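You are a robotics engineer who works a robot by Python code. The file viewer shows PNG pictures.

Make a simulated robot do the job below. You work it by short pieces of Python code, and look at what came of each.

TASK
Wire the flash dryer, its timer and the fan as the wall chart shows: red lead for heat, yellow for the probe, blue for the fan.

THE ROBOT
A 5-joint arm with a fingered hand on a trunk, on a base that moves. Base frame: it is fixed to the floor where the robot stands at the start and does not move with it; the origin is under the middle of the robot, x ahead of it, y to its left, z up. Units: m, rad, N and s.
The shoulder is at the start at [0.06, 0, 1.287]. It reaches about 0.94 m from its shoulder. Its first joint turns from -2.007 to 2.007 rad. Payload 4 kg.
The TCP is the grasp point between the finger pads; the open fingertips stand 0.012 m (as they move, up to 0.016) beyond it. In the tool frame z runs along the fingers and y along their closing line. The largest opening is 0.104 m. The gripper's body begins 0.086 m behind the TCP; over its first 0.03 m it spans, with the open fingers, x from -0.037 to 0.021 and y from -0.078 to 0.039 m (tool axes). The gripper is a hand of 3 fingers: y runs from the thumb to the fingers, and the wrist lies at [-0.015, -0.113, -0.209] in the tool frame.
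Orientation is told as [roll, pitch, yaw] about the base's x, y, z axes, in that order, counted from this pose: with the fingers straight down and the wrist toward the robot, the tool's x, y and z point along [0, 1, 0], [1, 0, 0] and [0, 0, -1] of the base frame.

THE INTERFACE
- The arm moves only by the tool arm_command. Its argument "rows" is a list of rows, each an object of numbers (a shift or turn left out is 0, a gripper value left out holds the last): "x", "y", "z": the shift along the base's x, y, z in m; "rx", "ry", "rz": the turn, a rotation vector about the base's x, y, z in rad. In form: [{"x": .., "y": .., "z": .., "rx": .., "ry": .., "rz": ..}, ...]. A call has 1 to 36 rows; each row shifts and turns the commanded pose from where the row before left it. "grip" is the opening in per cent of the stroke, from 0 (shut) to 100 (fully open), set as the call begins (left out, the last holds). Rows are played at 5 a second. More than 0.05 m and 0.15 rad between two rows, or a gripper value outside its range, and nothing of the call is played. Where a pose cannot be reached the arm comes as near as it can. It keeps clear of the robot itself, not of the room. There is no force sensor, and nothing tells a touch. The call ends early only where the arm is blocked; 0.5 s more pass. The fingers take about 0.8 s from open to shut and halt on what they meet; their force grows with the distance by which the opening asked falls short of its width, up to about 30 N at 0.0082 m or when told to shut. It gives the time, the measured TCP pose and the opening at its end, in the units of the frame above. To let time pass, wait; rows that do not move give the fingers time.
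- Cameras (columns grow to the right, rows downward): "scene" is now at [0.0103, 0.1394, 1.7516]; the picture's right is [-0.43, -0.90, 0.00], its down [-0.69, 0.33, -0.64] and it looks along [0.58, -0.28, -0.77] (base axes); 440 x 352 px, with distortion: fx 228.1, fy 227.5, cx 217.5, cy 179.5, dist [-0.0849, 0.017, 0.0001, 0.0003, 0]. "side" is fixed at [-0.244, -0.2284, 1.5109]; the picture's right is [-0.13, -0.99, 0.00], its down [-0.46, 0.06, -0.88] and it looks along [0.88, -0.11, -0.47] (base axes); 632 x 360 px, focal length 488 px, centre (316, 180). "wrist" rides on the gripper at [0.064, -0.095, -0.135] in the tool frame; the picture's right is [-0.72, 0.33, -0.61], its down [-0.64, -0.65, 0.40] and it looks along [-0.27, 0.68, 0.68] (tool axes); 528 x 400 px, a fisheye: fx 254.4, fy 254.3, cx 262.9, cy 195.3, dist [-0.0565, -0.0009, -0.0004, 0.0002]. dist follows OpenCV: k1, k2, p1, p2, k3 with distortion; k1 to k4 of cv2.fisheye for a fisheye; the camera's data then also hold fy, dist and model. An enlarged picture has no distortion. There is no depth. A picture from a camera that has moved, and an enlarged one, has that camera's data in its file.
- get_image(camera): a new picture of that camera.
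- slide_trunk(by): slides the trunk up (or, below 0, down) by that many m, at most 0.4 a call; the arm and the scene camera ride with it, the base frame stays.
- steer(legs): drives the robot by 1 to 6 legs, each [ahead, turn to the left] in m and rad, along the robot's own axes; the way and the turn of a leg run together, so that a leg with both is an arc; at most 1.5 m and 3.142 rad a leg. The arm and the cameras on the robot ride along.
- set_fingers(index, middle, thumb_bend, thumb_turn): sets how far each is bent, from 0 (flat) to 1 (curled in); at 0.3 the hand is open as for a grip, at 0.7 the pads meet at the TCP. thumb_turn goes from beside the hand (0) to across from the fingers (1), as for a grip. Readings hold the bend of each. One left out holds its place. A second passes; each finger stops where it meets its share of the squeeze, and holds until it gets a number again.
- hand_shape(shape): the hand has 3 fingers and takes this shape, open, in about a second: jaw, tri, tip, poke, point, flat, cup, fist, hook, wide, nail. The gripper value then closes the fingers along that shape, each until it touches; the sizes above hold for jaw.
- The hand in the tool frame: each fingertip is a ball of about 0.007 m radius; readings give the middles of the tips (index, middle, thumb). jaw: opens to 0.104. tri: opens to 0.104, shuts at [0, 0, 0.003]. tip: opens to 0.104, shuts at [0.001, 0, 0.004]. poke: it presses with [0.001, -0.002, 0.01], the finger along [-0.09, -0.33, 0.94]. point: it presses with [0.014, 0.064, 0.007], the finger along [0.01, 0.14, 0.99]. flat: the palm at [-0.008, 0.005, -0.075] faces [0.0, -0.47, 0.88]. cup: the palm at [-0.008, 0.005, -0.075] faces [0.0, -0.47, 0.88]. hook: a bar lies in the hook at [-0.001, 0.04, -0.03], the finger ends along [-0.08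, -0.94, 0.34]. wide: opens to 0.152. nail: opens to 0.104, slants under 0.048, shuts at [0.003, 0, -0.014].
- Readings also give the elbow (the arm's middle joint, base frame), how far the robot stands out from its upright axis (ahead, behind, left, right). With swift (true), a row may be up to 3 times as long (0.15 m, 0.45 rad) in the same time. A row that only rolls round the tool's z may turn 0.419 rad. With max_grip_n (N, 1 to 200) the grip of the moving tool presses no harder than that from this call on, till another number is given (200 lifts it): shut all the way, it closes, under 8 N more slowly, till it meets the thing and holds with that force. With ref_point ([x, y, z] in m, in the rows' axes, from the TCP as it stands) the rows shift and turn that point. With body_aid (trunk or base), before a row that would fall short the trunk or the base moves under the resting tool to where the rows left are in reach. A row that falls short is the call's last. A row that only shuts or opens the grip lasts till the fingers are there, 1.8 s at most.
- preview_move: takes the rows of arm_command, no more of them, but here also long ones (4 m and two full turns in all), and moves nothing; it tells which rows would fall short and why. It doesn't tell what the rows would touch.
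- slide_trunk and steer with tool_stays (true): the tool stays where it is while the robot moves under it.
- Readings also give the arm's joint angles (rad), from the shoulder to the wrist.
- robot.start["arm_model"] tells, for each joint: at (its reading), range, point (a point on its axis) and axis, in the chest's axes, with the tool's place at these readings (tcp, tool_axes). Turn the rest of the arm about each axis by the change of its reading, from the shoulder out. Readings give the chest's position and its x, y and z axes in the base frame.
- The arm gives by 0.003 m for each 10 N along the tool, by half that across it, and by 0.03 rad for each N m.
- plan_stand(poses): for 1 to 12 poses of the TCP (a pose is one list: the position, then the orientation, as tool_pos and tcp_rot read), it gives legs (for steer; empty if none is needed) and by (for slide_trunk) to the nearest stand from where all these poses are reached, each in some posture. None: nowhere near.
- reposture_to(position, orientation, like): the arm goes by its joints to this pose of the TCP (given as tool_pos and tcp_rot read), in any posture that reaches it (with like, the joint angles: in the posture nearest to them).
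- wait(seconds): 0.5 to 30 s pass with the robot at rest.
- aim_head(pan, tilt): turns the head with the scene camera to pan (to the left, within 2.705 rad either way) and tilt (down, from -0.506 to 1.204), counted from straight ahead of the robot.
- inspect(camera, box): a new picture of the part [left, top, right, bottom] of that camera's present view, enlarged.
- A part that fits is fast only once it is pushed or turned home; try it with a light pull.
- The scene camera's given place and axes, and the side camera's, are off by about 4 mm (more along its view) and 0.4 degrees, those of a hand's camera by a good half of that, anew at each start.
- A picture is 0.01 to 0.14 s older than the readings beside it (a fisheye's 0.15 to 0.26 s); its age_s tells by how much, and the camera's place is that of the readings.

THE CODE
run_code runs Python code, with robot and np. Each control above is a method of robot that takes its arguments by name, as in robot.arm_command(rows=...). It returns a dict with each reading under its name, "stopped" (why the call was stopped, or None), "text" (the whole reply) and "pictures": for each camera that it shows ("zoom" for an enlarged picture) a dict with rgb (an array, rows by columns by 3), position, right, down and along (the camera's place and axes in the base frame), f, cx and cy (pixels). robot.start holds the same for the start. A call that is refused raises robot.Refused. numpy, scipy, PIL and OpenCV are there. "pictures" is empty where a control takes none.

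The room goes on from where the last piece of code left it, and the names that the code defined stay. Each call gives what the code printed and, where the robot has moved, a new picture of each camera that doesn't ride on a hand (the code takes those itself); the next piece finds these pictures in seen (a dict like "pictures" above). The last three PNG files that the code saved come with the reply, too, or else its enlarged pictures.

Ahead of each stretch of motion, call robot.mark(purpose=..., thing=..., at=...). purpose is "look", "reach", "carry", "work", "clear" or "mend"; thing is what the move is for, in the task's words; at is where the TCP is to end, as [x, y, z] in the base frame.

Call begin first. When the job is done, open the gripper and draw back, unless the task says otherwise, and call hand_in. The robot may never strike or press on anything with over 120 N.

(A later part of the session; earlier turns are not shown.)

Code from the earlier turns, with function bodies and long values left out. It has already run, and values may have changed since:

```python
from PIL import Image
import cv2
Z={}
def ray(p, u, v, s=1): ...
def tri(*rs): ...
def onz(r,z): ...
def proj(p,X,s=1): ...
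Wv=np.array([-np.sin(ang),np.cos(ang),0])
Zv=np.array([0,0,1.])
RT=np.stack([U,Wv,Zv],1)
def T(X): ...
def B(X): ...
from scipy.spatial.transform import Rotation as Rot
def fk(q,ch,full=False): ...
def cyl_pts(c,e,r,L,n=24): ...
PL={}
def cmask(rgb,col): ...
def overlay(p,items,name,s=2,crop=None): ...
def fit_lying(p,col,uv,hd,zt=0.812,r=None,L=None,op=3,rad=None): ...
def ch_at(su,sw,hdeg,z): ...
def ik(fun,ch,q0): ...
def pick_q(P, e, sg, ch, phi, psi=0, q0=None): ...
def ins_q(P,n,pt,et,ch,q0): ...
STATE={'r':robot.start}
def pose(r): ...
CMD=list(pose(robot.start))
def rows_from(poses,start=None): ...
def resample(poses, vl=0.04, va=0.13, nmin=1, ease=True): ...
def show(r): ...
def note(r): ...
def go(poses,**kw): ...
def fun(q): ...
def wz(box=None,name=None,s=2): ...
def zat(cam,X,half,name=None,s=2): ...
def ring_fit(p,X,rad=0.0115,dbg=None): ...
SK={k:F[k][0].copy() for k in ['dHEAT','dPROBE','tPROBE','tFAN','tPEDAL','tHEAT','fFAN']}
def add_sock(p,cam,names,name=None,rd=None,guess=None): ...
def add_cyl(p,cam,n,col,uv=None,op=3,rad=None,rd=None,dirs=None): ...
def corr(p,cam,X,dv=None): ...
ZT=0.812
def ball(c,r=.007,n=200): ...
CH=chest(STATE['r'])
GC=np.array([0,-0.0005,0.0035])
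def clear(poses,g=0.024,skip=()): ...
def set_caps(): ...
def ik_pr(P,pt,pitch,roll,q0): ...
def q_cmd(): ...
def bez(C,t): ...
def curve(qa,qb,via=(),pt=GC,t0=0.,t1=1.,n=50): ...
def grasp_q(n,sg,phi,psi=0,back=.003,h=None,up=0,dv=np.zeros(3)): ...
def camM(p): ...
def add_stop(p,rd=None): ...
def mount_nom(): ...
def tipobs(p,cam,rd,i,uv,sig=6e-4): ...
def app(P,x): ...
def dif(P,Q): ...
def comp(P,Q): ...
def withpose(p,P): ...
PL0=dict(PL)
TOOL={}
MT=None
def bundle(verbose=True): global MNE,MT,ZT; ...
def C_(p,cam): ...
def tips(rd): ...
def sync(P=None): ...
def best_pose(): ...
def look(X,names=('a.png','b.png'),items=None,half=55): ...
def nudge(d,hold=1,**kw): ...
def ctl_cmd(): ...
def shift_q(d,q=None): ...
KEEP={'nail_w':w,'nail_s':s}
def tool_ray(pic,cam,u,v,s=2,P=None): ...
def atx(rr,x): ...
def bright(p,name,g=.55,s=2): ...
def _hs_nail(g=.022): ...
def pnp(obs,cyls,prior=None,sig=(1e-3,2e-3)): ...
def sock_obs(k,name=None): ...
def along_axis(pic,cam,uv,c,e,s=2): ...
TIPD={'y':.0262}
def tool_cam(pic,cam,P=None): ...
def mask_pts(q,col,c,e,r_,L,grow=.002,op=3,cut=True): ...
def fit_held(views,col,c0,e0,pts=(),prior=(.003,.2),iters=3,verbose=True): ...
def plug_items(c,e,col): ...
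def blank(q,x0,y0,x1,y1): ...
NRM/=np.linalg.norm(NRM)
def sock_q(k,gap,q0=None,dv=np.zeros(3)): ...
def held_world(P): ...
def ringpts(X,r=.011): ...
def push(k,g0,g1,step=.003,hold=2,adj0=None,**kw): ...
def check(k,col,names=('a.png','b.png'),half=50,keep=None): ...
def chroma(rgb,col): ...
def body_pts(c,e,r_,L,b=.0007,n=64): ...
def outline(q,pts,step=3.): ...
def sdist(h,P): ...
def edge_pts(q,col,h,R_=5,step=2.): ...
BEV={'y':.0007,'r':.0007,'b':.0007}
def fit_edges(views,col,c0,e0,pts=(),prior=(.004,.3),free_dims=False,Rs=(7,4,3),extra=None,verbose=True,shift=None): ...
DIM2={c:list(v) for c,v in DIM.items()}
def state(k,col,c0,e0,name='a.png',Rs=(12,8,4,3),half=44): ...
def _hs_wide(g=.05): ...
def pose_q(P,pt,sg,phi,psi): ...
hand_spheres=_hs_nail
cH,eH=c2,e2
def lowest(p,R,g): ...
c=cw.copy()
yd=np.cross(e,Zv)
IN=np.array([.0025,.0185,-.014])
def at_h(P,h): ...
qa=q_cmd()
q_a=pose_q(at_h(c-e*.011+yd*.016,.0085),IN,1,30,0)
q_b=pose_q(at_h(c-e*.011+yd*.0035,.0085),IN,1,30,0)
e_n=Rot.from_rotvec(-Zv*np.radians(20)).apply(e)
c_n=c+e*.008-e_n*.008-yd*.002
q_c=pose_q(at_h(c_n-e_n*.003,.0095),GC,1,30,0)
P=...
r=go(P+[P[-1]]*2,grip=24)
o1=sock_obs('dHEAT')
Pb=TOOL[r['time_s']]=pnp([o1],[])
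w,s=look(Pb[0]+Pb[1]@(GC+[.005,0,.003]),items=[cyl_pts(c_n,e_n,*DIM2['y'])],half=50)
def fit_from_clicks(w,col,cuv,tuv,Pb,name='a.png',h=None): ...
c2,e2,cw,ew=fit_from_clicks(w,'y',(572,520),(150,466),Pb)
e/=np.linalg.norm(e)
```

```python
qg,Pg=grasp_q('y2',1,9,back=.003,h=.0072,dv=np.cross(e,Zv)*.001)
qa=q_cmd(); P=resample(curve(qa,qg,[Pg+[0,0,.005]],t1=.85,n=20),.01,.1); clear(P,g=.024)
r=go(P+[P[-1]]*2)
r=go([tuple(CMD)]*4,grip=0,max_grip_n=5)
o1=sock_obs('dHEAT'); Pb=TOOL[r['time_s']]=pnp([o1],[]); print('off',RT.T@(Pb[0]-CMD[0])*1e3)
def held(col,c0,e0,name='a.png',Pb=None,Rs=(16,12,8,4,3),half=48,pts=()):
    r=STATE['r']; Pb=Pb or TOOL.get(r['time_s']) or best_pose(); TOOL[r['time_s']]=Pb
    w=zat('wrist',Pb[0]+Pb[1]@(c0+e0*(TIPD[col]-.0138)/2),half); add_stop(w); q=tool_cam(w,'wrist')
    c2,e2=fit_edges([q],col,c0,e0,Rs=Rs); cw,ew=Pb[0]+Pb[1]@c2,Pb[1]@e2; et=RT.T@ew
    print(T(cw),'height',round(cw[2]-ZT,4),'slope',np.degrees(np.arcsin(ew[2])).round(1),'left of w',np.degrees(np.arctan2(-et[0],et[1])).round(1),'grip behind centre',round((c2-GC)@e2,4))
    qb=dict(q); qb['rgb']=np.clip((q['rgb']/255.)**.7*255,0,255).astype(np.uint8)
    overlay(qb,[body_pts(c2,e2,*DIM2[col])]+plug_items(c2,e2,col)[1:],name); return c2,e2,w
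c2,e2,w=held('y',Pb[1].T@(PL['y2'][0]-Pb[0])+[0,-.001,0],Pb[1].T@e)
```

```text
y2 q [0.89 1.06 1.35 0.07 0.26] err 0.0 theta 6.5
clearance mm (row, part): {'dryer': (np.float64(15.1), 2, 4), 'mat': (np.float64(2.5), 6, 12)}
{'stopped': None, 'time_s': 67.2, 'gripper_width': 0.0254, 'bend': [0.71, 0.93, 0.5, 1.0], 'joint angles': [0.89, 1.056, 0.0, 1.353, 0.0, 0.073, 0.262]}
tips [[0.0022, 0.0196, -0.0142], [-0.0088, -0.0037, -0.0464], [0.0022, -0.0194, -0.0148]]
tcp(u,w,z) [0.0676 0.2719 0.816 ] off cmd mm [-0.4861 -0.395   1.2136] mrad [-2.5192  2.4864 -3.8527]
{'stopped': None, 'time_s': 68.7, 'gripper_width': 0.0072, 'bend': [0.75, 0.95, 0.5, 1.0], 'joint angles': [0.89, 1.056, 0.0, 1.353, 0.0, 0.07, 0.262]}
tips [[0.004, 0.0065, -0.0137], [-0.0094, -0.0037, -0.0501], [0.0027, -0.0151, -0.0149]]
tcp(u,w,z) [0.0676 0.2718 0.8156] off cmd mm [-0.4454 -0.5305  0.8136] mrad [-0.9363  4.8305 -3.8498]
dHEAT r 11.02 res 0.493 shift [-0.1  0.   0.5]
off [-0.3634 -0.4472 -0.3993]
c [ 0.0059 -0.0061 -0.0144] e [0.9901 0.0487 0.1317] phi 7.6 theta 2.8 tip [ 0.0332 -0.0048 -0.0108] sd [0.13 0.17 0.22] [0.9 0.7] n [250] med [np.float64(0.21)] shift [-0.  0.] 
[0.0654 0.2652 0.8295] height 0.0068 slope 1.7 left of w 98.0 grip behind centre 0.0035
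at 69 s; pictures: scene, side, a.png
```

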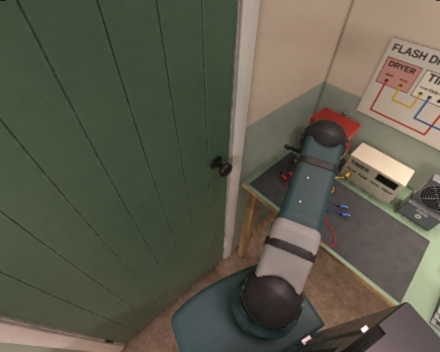

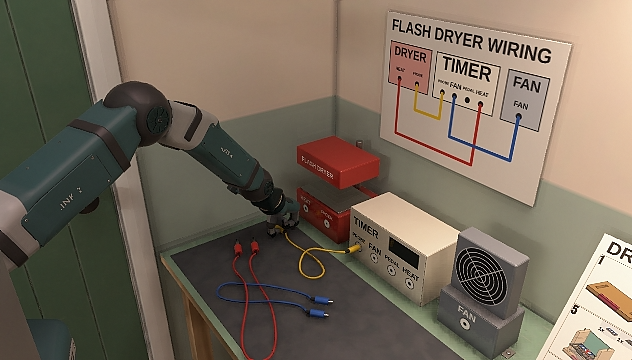

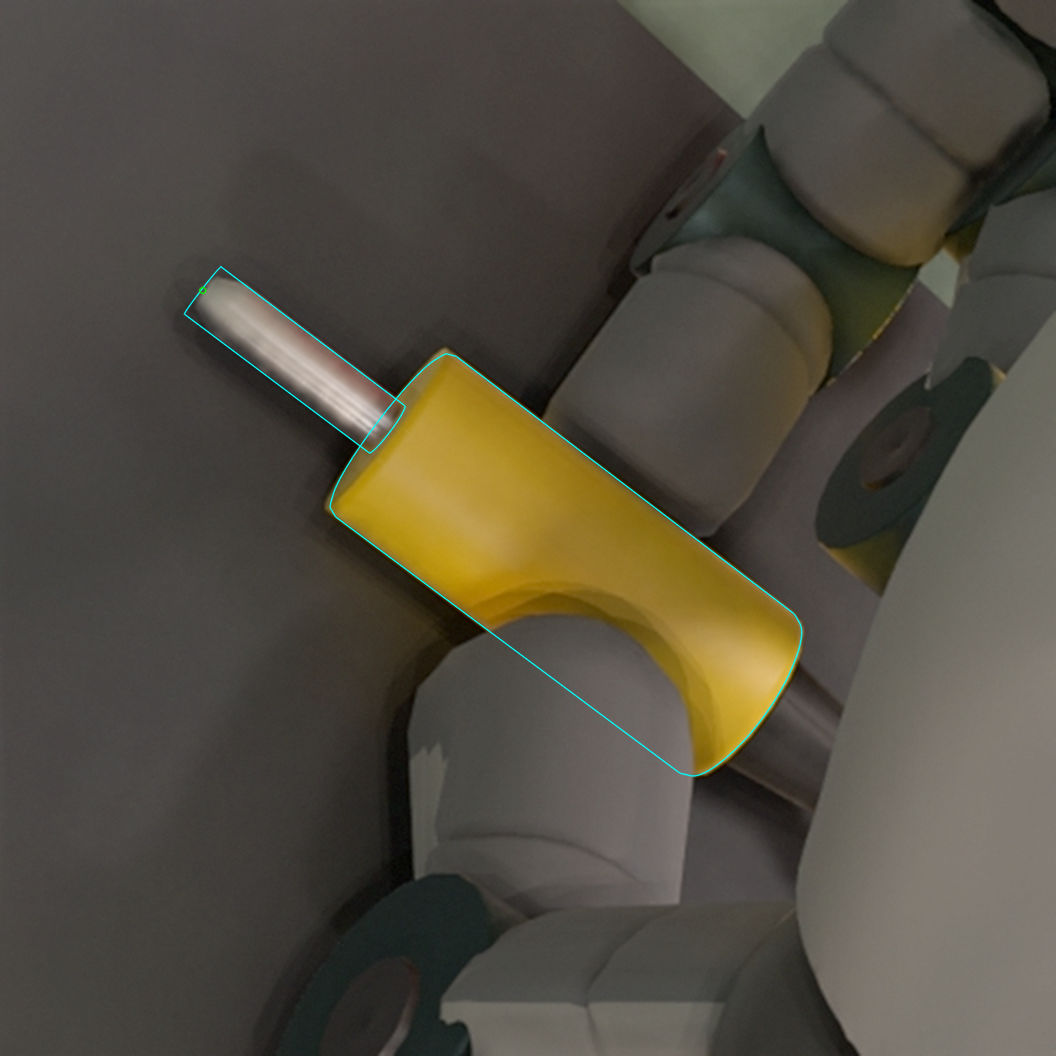

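```python
robot.mark(purpose='carry',thing='yellow lead, to the dryer PROBE socket',at=[float(x) for x in SK['dPROBE']-Wv*.018])
PV=np.array([.003,-.005,-.0143]); qa=q_cmd(); p0,Ra=fk(qa,CH)
qb=pose_q(p0+Ra@PV+[0,0,.0003],PV,1,34,0)
P=resample(curve(qa,qb,pt=PV,n=20),.01,.08); print(len(P))
r=go(P+[P[-1]]*2)
o1=sock_obs('dHEAT'); Pb=TOOL[r['time_s']]=pnp([o1],[]); print('off',RT.T@(Pb[0]-CMD[0])*1e3)
f_=np.radians(30); e0=np.array([np.cos(f_),.03,np.sin(f_)])
c2,e2,w=held('y',PV+e0*.003+[0,-.001,0],e0)
```

```text
10
{'stopped': None, 'time_s': 71.5, 'gripper_width': 0.0062, 'bend': [0.75, 0.99, 0.5, 1.0], 'joint angles': [0.904, 1.045, 0.0, 1.534, 0.0, -0.286, 0.838]}
tips [[0.004, 0.0065, -0.0137], [-0.0094, -0.003, -0.0561], [0.0024, -0.0145, -0.0152]]
tcp(u,w,z) [0.0634 0.2733 0.8167] off cmd mm [-0.9149 -0.1954  0.5531] mrad [ 3.0254 -4.2998  5.9074]
dHEAT r 11.02 res 0.019 shift [ 0.3 -0.   0.7]
off [ 0.0175 -0.4934 -0.218 ]
c [ 0.0056 -0.0056 -0.0143] e [ 0.8301 -0.0466  0.5557] phi 33.8 theta -2.7 tip [ 0.0285 -0.0068  0.001 ] sd [0.12 0.22 0.29] [0.5 0.4] n [257] med [np.float64(0.32)] shift [0. 0.] 
[0.0661 0.2667 0.8309] height 0.0082 slope 0.1 left of w 78.4 grip behind centre 0.0034
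at 72 s; pictures: scene, side, a.png
```

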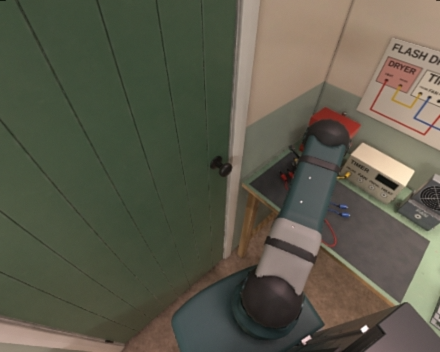

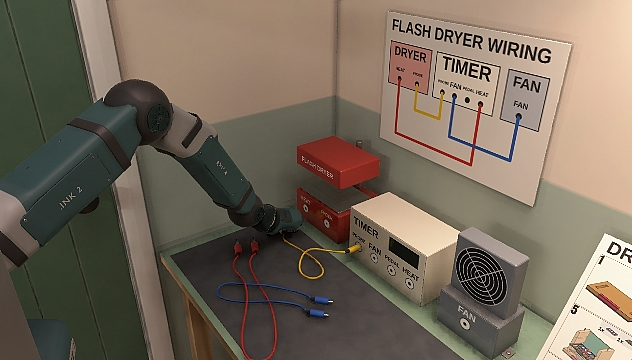

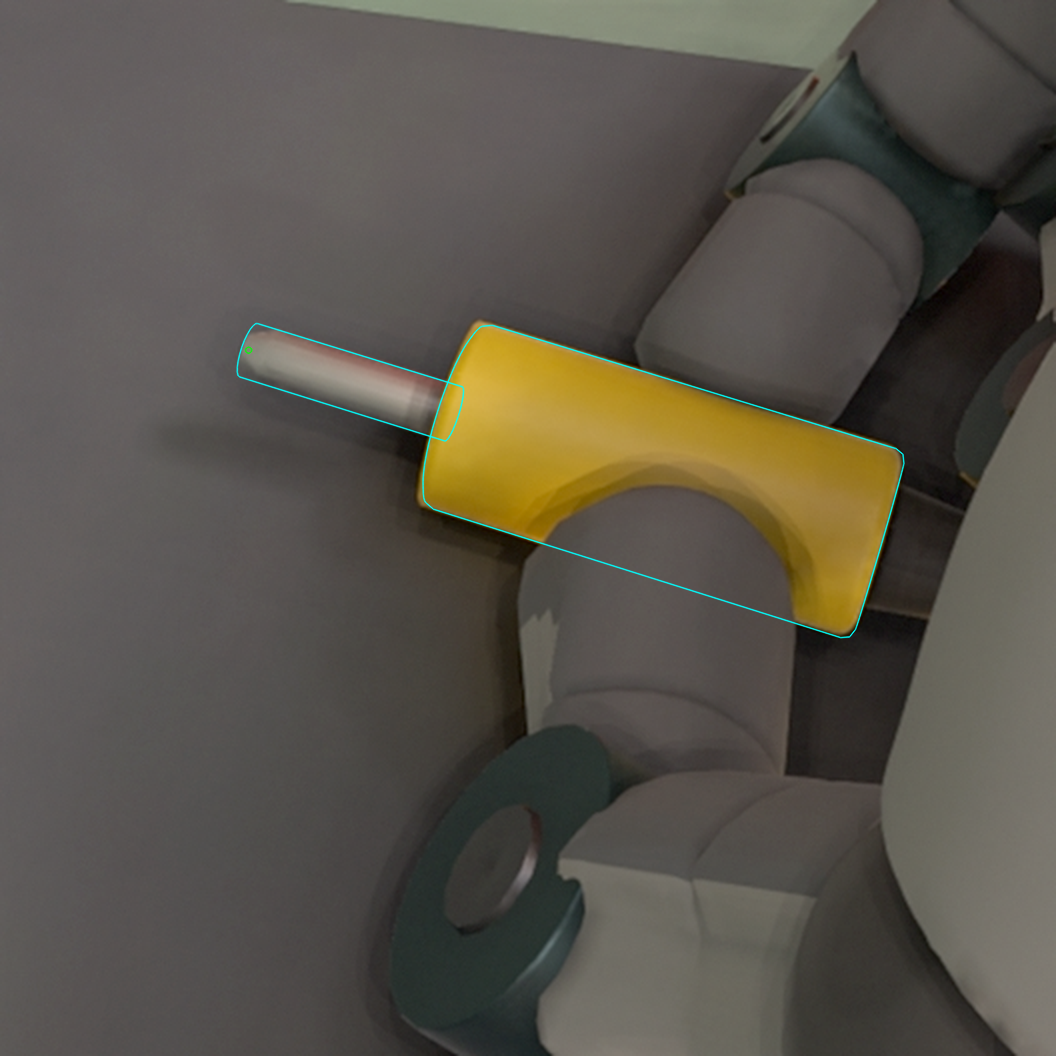

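```python
BF=[.0001]
def body_pts(c,e,r_,L,b=None,n=64):
    b=BEV['y'] if b is None else b; bf=BF[0]
    ring=lambda t,rr: cyl_pts(c+e*t,e,rr,0,n)[:n]
    return np.vstack([ring(L/2,r_-bf),ring(L/2-bf,r_),ring(-L/2,r_-b),ring(-L/2+.29*b,r_-.29*b),ring(-L/2+b,r_)])
qq=C_(Z['wN'],'wrist'); c0,e0=PL0['y1'][:2]
for bf in (0.0,.0002,.0004):
    BF[0]=bf; m=fit_edges([qq],'y',c0,e0,free_dims=True,extra=lambda c,e:np.array([(c[2]-c0[2])/1e-5,e[2]/1e-4]))
BF[0]=.0001; m=fit_edges([qq],'y',c0,e0,free_dims=True,extra=lambda c,e:np.array([(c[2]-c0[2])/1e-5,e[2]/1e-4])); DIM2['y']=[m[2],m[3]]; BEV['y']=m[4]
c2,e2,w=held('y',c2,e2,Rs=(5,4,3,3))
for key in ('y1c','y1l','y1p'): fit_edges([tool_cam(KEEP[key][0],'wrist')],'y',[.0046,-.0035,-.0124],[.925,-.03,.379],Rs=(5,4,3))
cH,eH=c2,e2; tipH=cH+eH*TIPD['y']
for gap in (.008,-.0137,-.019):
    qq=sock_q('dPROBE',gap,qa+[.1,0,0,.6,1.8]); p,R=fk(qq,CH); print(gap,qq.round(2),'psi',np.degrees(np.arcsin(-R[2,1])).round(0)); clear([(p,R)],g=.006)
clear([(p,R)],g=.018)
```

```text
c [ 0.7968 -0.255   0.8287] e [0.9436 0.3312 0.    ] phi 0.0 theta 19.3 tip [ 0.8227 -0.2459  0.8287] sd [0.03 0.02 0.01] [0.  0.1] n [228] med [np.float64(0.1)] shift [-0. -0.] ('dims', np.float64(0.00593), np.float64(0.02751), np.float64(0.00062))
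c [ 0.7968 -0.255   0.8287] e [0.9434 0.3316 0.    ] phi 0.0 theta 19.4 tip [ 0.8227 -0.2458  0.8287] sd [0.03 0.02 0.01] [0.  0.1] n [228] med [np.float64(0.11)] shift [-0. -0.] ('dims', np.float64(0.00593), np.float64(0.02756), np.float64(0.0007))
c [ 0.7968 -0.2549  0.8287] e [0.9434 0.3316 0.    ] phi 0.0 theta 19.4 tip [ 0.8227 -0.2458  0.8287] sd [0.03 0.02 0.01] [0.  0.1] n [228] med [np.float64(0.1)] shift [-0. -0.] ('dims', np.float64(0.00593), np.float64(0.02761), np.float64(0.00066))
c [ 0.7968 -0.255   0.8287] e [0.9435 0.3313 0.    ] phi 0.0 theta 19.3 tip [ 0.8227 -0.2458  0.8287] sd [0.03 0.02 0.01] [0.  0.1] n [228] med [np.float64(0.09)] shift [-0. -0.] ('dims', np.float64(0.00593), np.float64(0.02754), np.float64(0.00065))
c [ 0.0056 -0.0054 -0.0142] e [ 0.8296 -0.0462  0.5564] phi 33.9 theta -2.6 tip [ 0.0284 -0.0067  0.0012] sd [0.12 0.21 0.28] [0.5 0.4] n [256] med [np.float64(0.28)] shift [0. 0.] 
[0.0661 0.2669 0.8308] height 0.008 slope 0.0 left of w 78.4 grip behind centre 0.0035
c [ 0.005  -0.0041 -0.0139] e [ 0.9213 -0.0176  0.3885] phi 22.9 theta -1.0 tip [ 0.0304 -0.0046 -0.0032] sd [0.12 0.15 0.18] [0.7 0.5] n [219] med [np.float64(0.2)] shift [-0.  0.] 
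c [ 0.0049 -0.0039 -0.0132] e [ 0.9186 -0.0335  0.3937] phi 23.2 theta -1.9 tip [ 0.0301 -0.0048 -0.0024] sd [0.12 0.16 0.19] [0.8 0.5] n [216] med [np.float64(0.24)] shift [-0.  0.] 
c [ 0.0047 -0.0037 -0.0128] e [ 0.9207 -0.0225  0.3897] phi 22.9 theta -1.3 tip [ 0.03   -0.0044 -0.0021] sd [0.13 0.16 0.19] [0.8 0.6] n [234] med [np.float64(0.26)] shift [-0.  0.] 
0.008 [1.01 1.   1.37 0.32 2.3 ] psi 51.0
clearance mm (row, part): {'mat': (np.float64(2.4), 0, 4)}
-0.0137 [1.01 1.06 1.26 0.38 2.29] psi 50.0
clearance mm (row, part): {'dryer': (np.float64(8.6), 0, 1), 'head': (np.float64(12.1), 0, 21), 'mat': (np.float64(2.6), 0, 4)}
-0.019 [1.02 1.07 1.23 0.39 2.29] psi 50.0
clearance mm (row, part): {'dryer': (np.float64(3.3), 0, 1), 'head': (np.float64(6.9), 0, 21), 'mat': (np.float64(2.6), 0, 4)}
clearance mm (row, part): {'dryer': (np.float64(3.1), 0, 1), 'head': (np.float64(6.9), 0, 21), 'mat': (np.float64(-2.0), 0, 4)}
at 72 s; pictures: a.png
```

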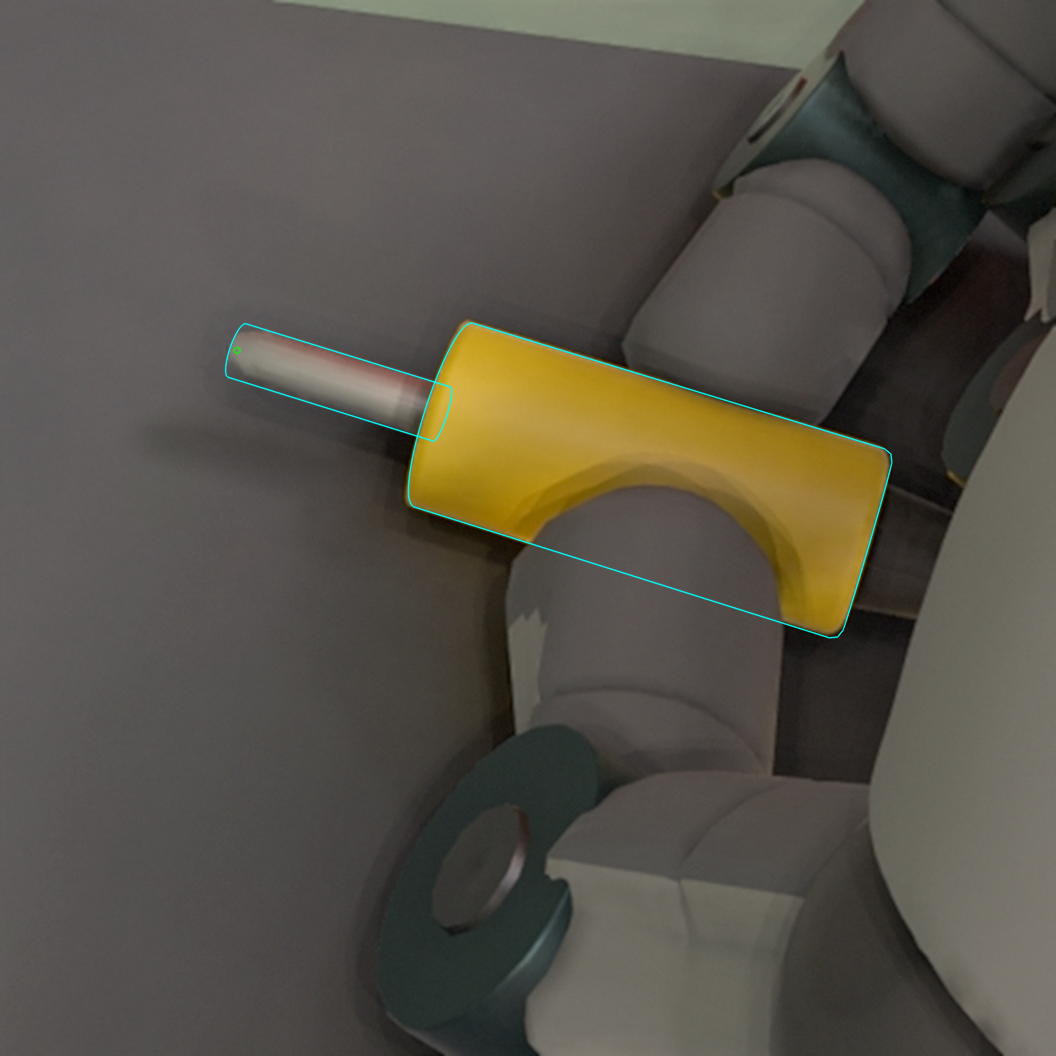

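```python
def on_mat(col,c,e,Pb,pen=0.0):
    """slide the fitted plug along the wrist camera's line of sight till it rests on the mat"""
    v=c-MT[0]; k=(ZT+DIM2[col][0]+pen-(Pb[0]+Pb[1]@c)[2])/(Pb[1]@v)[2]; return c+v*k
cH=on_mat('y',c2,e2,Pb,.0004); eH=e2; tipH=cH+eH*TIPD['y']; print(cH,tipH); FITB=cH-c2
ADJ=np.array([-.0003,0,.0008])
qa=q_cmd(); qb=sock_q('dPROBE',.007,qa+[.1,0,0,.6,1.4],ADJ); p0,Ra=fk(qa,CH); t0=p0+Ra@tipH
D=curve(qa,qb,[t0+[0,0,.06],B([.12,.26,.91]),B([.154,.305,.868])],pt=tipH,t0=0.12,t1=.9); P=resample(D,.016,.11); print(len(P)); clear(P,g=.006)
print(robot.preview_move(rows=rows_from(P))['text'][:60])
r=go(P+[P[-1]]*3)
w,s=check('dPROBE','y'); c2,e2,_=held('y',cH,eH,'c.png',Rs=(8,4,3))
```

```text
[ 0.0049 -0.0042 -0.0126] [ 0.0277 -0.0055  0.0027]
19
clearance mm (row, part): {'dryer': (np.float64(27.0), 0, 4), 'mat': (np.float64(5.2), 18, 4)}
every row is in reach
fingertips at the last pose, as now be
{'stopped': None, 'time_s': 76.0, 'gripper_width': 0.0069, 'bend': [0.75, 0.99, 0.5, 1.0], 'joint angles': [1.007, 0.997, 0.0, 1.372, 0.0, 0.326, 2.297]}
tips [[0.004, 0.0065, -0.0137], [-0.0087, -0.0025, -0.0578], [0.0019, -0.0151, -0.0159]]
tcp(u,w,z) [0.148  0.317  0.8499] off cmd mm [1.3481 0.09   0.3642] mrad [-1.0894 -1.104   0.5549]
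tip - socket mm [ 0.6253 -7.2618  1.8679] dir [-0.0049  1.     -0.0007]
c [ 0.0049 -0.0045 -0.0129] e [0.8402 0.0306 0.5414] phi 32.8 theta 1.8 tip [ 0.028  -0.0037  0.002 ] sd [0.13 0.24 0.31] [0.6 0.4] n [252] med [np.float64(0.31)] shift [0. 0.] 
[0.155  0.3138 0.8627] height 0.04 slope -2.8 left of w -3.3 grip behind centre 0.0033
at 76 s; pictures: scene, side, a.png, b.png, c.png
```

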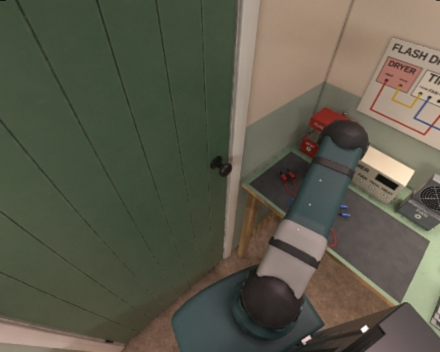

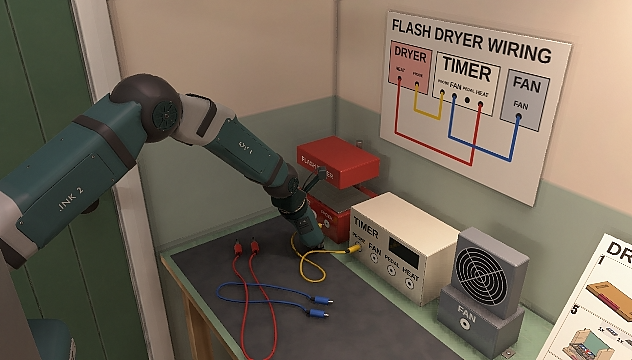

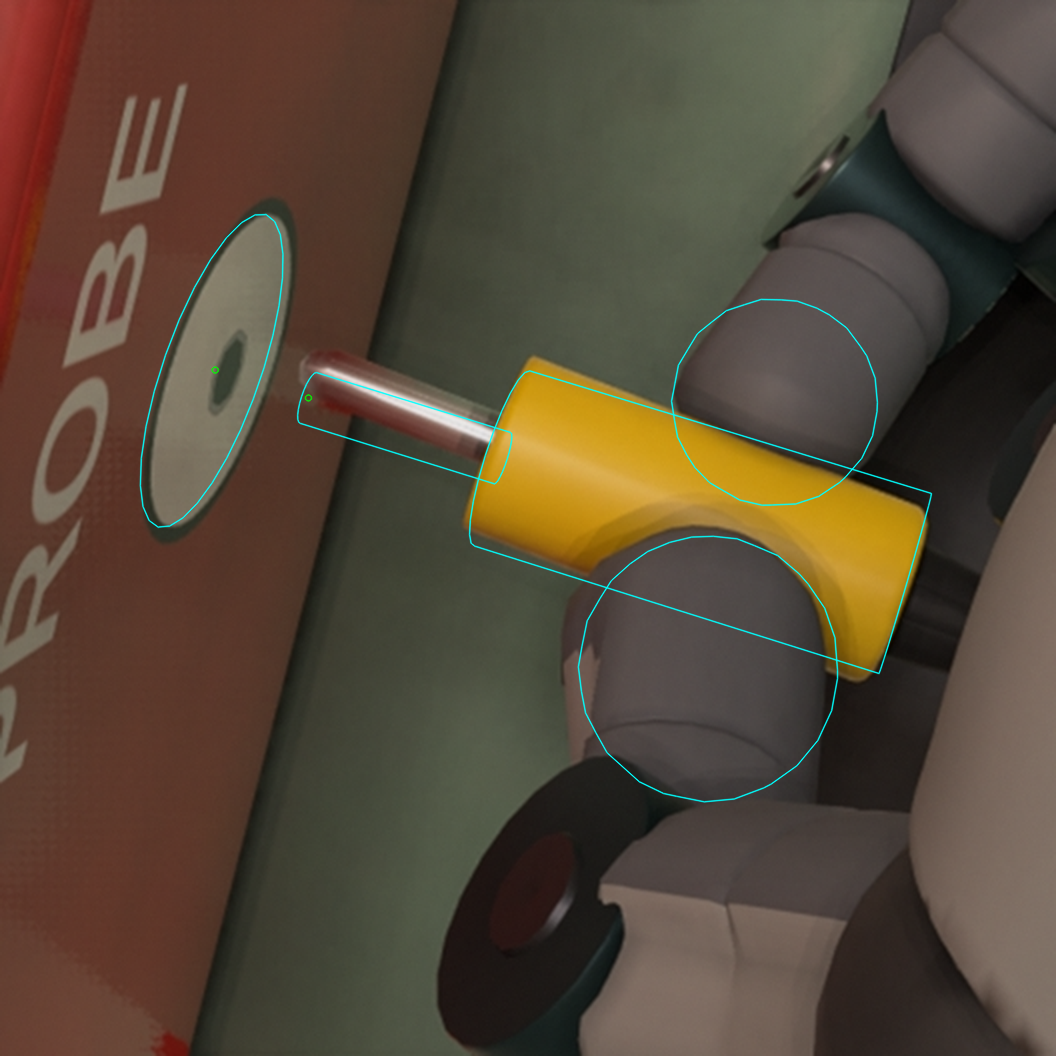

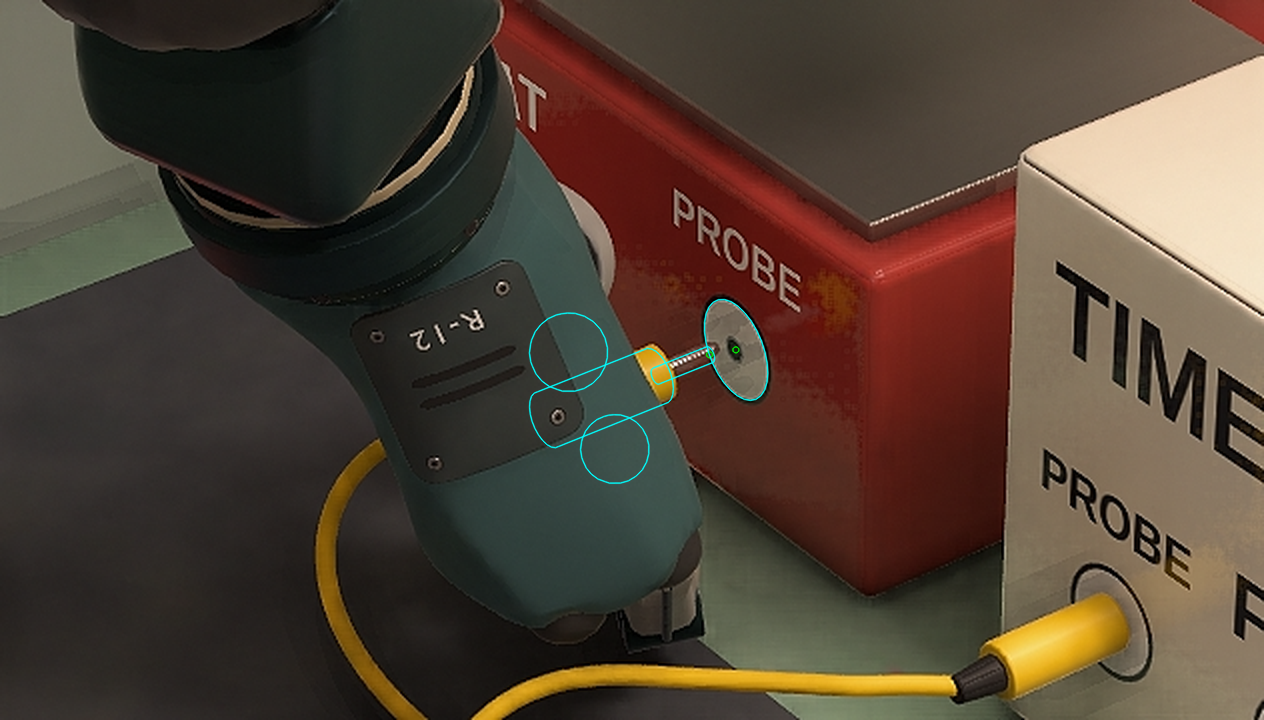

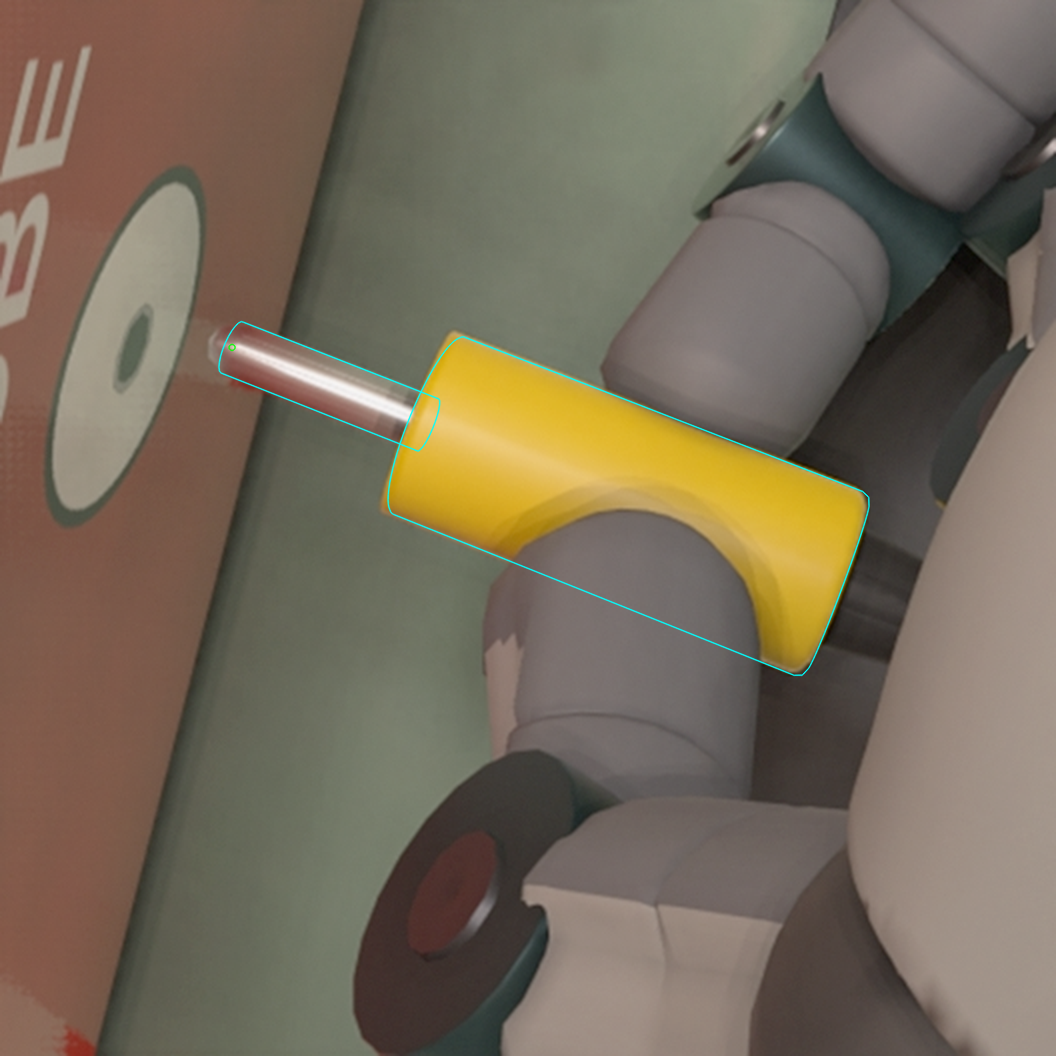

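```python
def crop(p,uv,half,name,s=10,g=.8):
    u,v=int(uv[0]),int(uv[1]); a=p['rgb'][max(v-half,0):v+half,max(u-half,0):u+half]; im=np.array(Image.fromarray(np.clip((a/255.)**g*255,0,255).astype(np.uint8)).resize((a.shape[1]*s,a.shape[0]*s),Image.BICUBIC))
    for k in range(0,2*half,10):
        cv2.line(im,(k*s,0),(k*s,12),(0,255,0),1); cv2.line(im,(0,k*s),(12,k*s),(0,255,0),1)
    Image.fromarray(im).save(name); print(name,'origin',max(u-half,0),max(v-half,0),'scale',s)
crop(s,(350,178),45,'a.png',12); crop(w,(170,195),80,'b.png',6)
o1=sock_obs('dPROBE','c.png'); Pb=TOOL[r['time_s']]=pnp([o1],[]); print('off',RT.T@(Pb[0]-CMD[0])*1e3)
```

```text
a.png origin 305 133 scale 12
b.png origin 90 115 scale 6
dPROBE r 11.16 res 0.079 shift [-0.4 -0.  -2.1]
off [0.7813 0.2994 1.2855]
at 76 s; pictures: a.png, b.png, c.png
```

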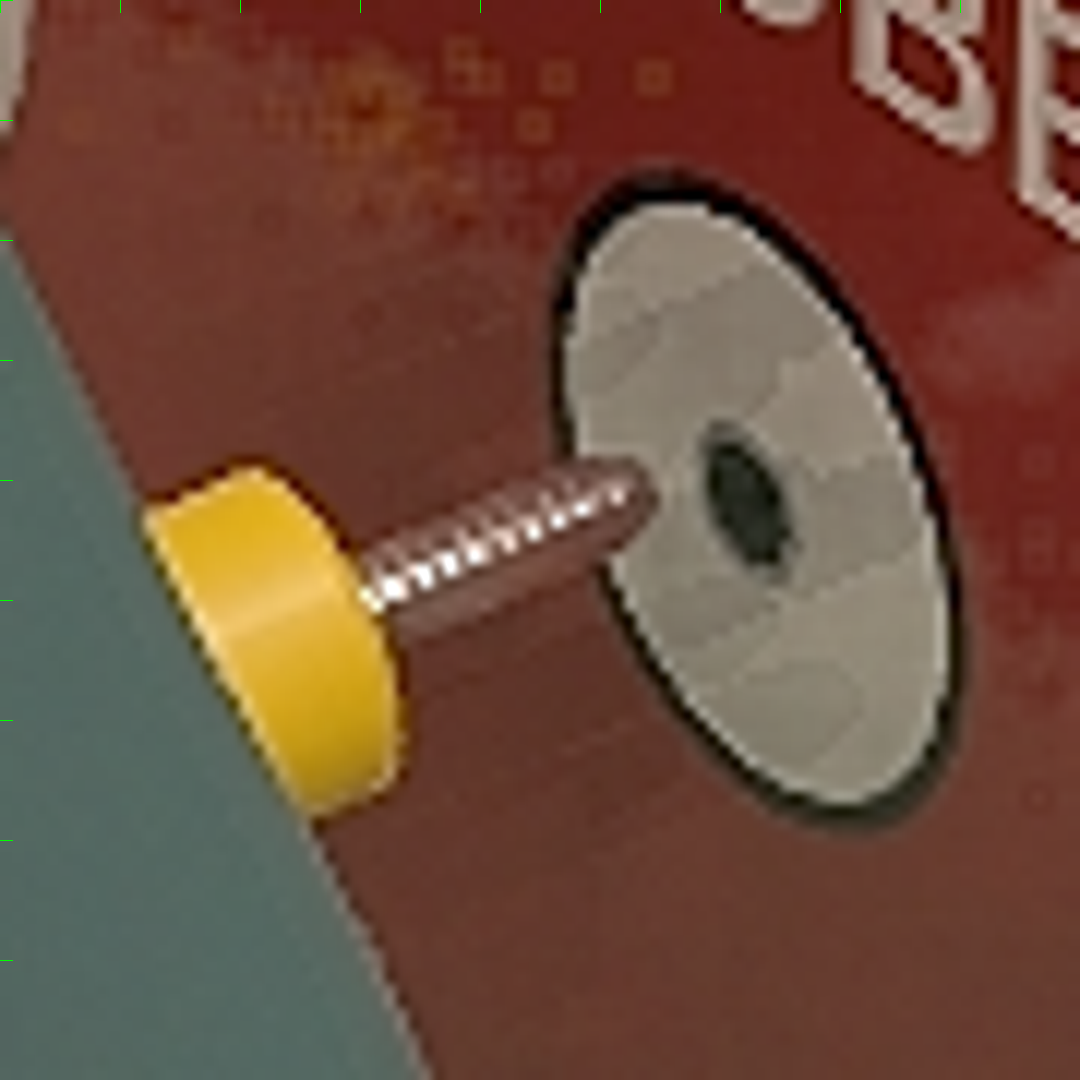

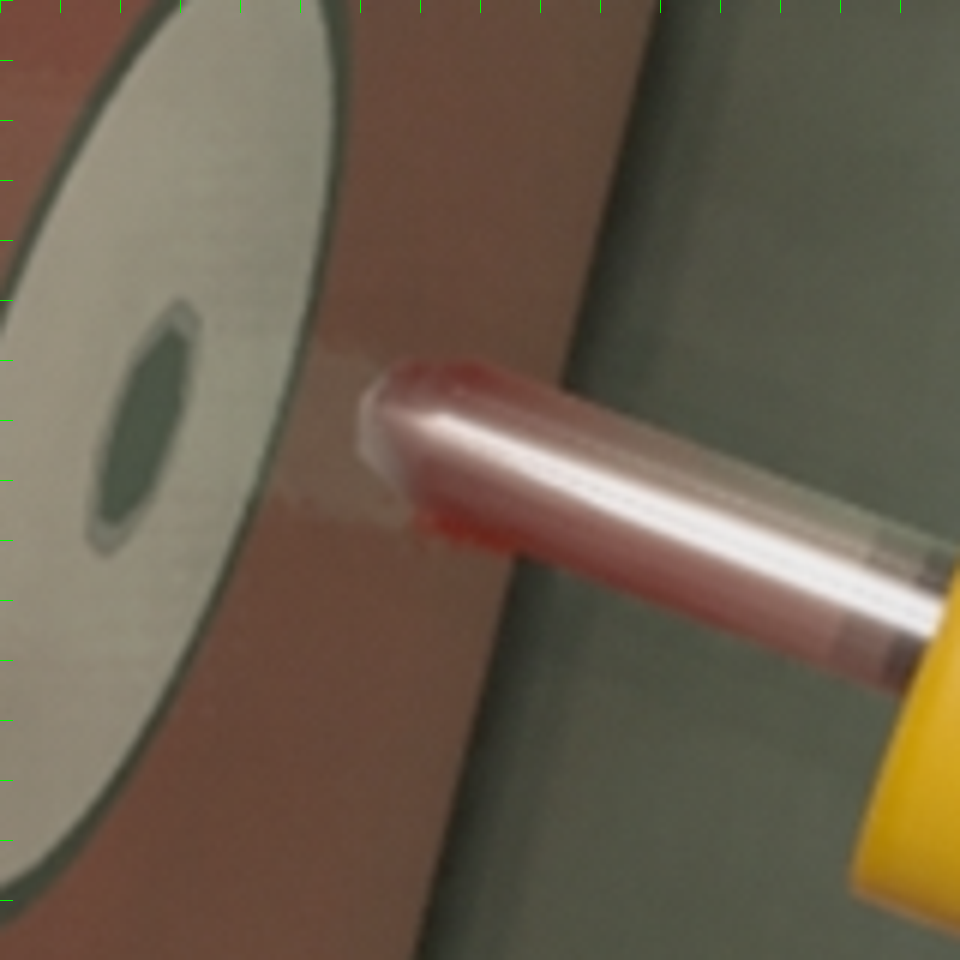

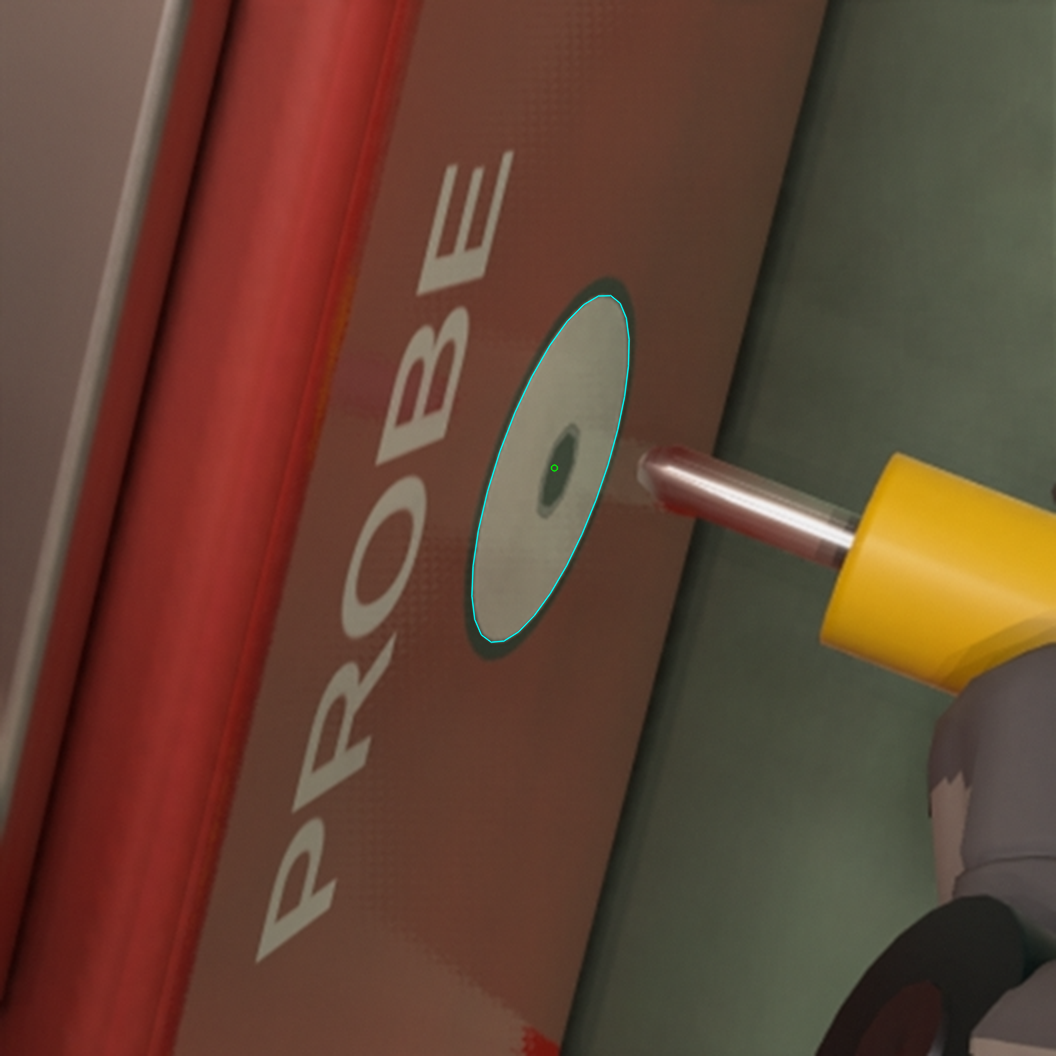

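```python
Wc,Sc=C_(w,'wrist'),C_(s,'side')
hole,e_=tri(ray(Wc,114,186.3),ray(Sc,367.1,174.9)); tip,e2_=tri(ray(Wc,151.3,184.7),ray(Sc,358.9,174.0)); face,e3_=tri(ray(Wc,248.5,219.2),ray(Sc,331.4,185.2))
print('hole-SK',RT.T@(hole-SK['dPROBE'])*1e3,e_*1e3,'tip-hole',RT.T@(tip-hole)*1e3,e2_*1e3,'face-hole',RT.T@(face-hole)*1e3,e3_*1e3)
qw,qs=tool_cam(w,'wrist'),tool_cam(s,'side')
c3,e3=fit_edges([qw,qs],'y',c2,e2,pts=[(qw,TIPD['y'],(151.3,184.7)),(qs,TIPD['y'],(358.9,174.0))],Rs=(6,4,3),shift=[1e-6,2e-4])
print('dir',RT.T@(Pb[1]@e3-NRM),'tip-hole',RT.T@(Pb[0]+Pb[1]@(c3+e3*TIPD['y'])-hole)*1e3)
overlay(qw,[body_pts(c3,e3,*DIM2['y'])]+plug_items(c3,e3,'y')[1:],'a.png'); _=overlay(qs,[body_pts(c3,e3,*DIM2['y'])]+plug_items(c3,e3,'y')[1:],'b.png',8,(260,130,400,240))
```

```text
hole-SK [-0.0363 -0.3592  0.1452] [0.0422 0.0422] tip-hole [ 2.8601 -6.2518  4.2826] [0.1472 0.1472] face-hole [  2.1449 -19.766    3.5286] [0.1395 0.1395]
c [ 0.0054 -0.005  -0.0133] e [ 0.8891 -0.0412  0.4559] phi 27.1 theta -2.4 tip [ 0.0299 -0.0061 -0.0008] sd [0.07 0.13 0.17] [0.5 0.4] n [242, 26] med [np.float64(0.29), np.float64(0.81)] shift [-0.  -0.  -0.4  0.5] 
dir [ 0.0939 -0.0063  0.0698] tip-hole [ 3.3456 -6.3973  5.0249]
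at 76 s; pictures: a.png, b.png
```

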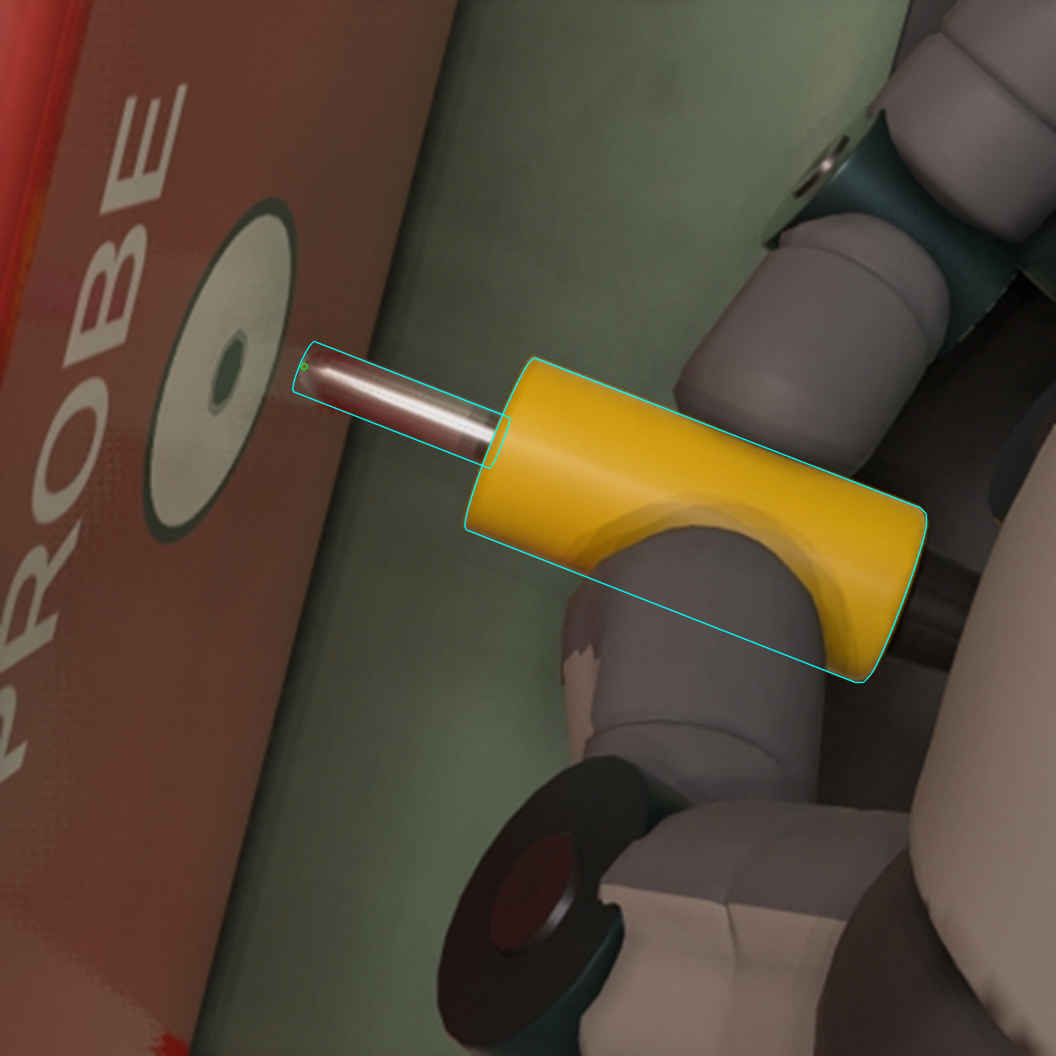

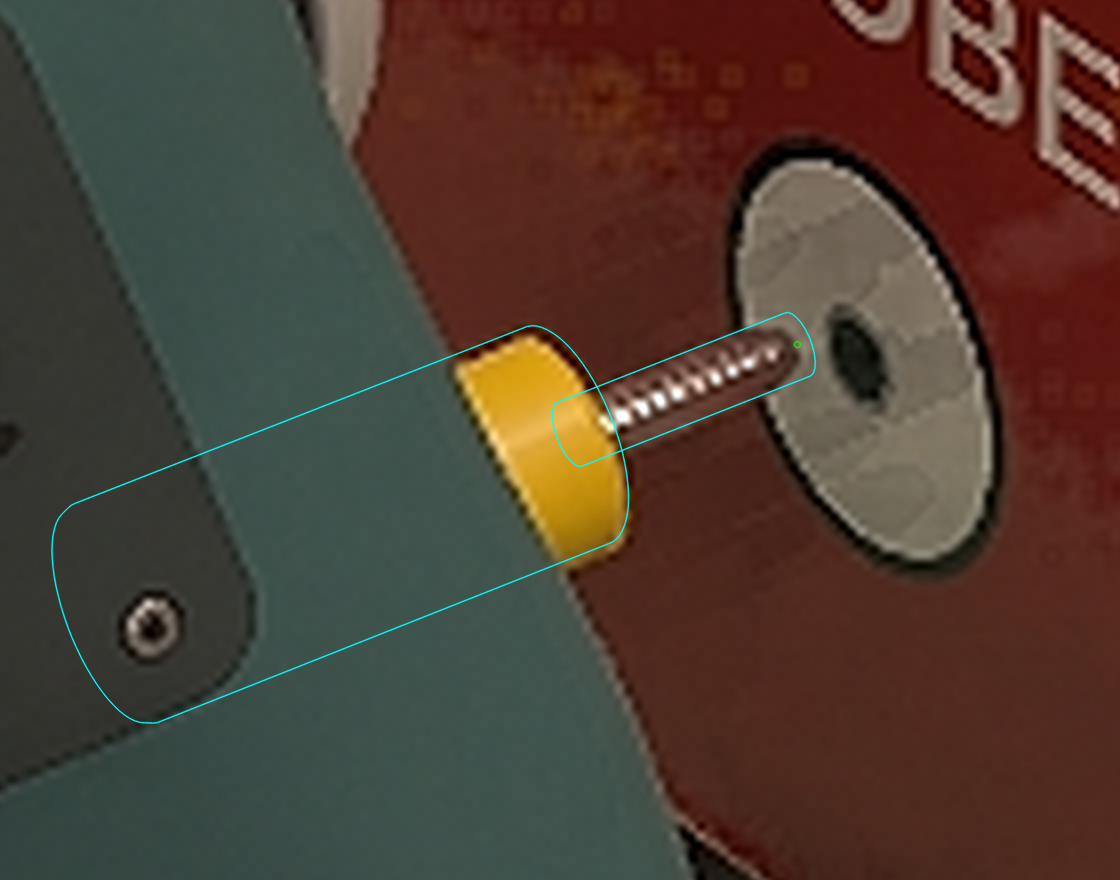

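```python
robot.mark(purpose='work',thing='yellow lead, plug into the dryer PROBE socket',at=[float(x) for x in fk(sock_q('dPROBE',-.0137),CH)[0]])
def move_by(steps,hold=2,step=.003,**kw):
    """shifts of the pinch in bench axes (u,w,z), the plug's direction kept"""
    q=q_cmd(); p,R=fk(q,CH); P0=p+R@tipH; n0=R@eH; P=[]
    for d in steps:
        d=RT@np.array(d,float); n=max(1,int(np.ceil(np.linalg.norm(d)/step-1e-6)))
        for i in range(1,n+1):
            q,err=ins_q(P0+d*i/n,n0,tipH,eH,CH,q); P.append(fk(q,CH))
        P0=P0+d
    return go(P+[P[-1]]*hold,**kw)
r=move_by([[-.0029,.003,-.0043]],hold=3)
w,s=check('dPROBE','y'); Wc,Sc=C_(w,'wrist'),C_(s,'side')
hs=proj(Sc,hole); hw=proj(Wc,hole); print(hs,hw)
crop(s,hs-[12,-5],45,'a.png',12); crop(w,hw+[40,5],80,'b.png',6)
```

```text
{'stopped': None, 'time_s': 77.1, 'gripper_width': 0.0071, 'bend': [0.75, 0.99, 0.5, 1.0], 'joint angles': [1.004, 1.016, 0.0, 1.349, 0.0, 0.328, 2.3]}
tips [[0.004, 0.0065, -0.0137], [-0.0087, -0.0025, -0.0578], [0.0019, -0.0151, -0.0159]]
tcp(u,w,z) [0.1436 0.3205 0.847 ] off cmd mm [-0.1938  0.6226  1.7535] mrad [ 0.9546 -0.6876 -1.7619]
tip - socket mm [-3.6748 -3.5919 -2.2984] dir [-0.0047  1.      0.0011]
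[367.7486 171.8344] [132.5027 164.0022]
a.png origin 310 131 scale 12
b.png origin 92 89 scale 6
at 77 s; pictures: scene, side, a.png, b.png
```

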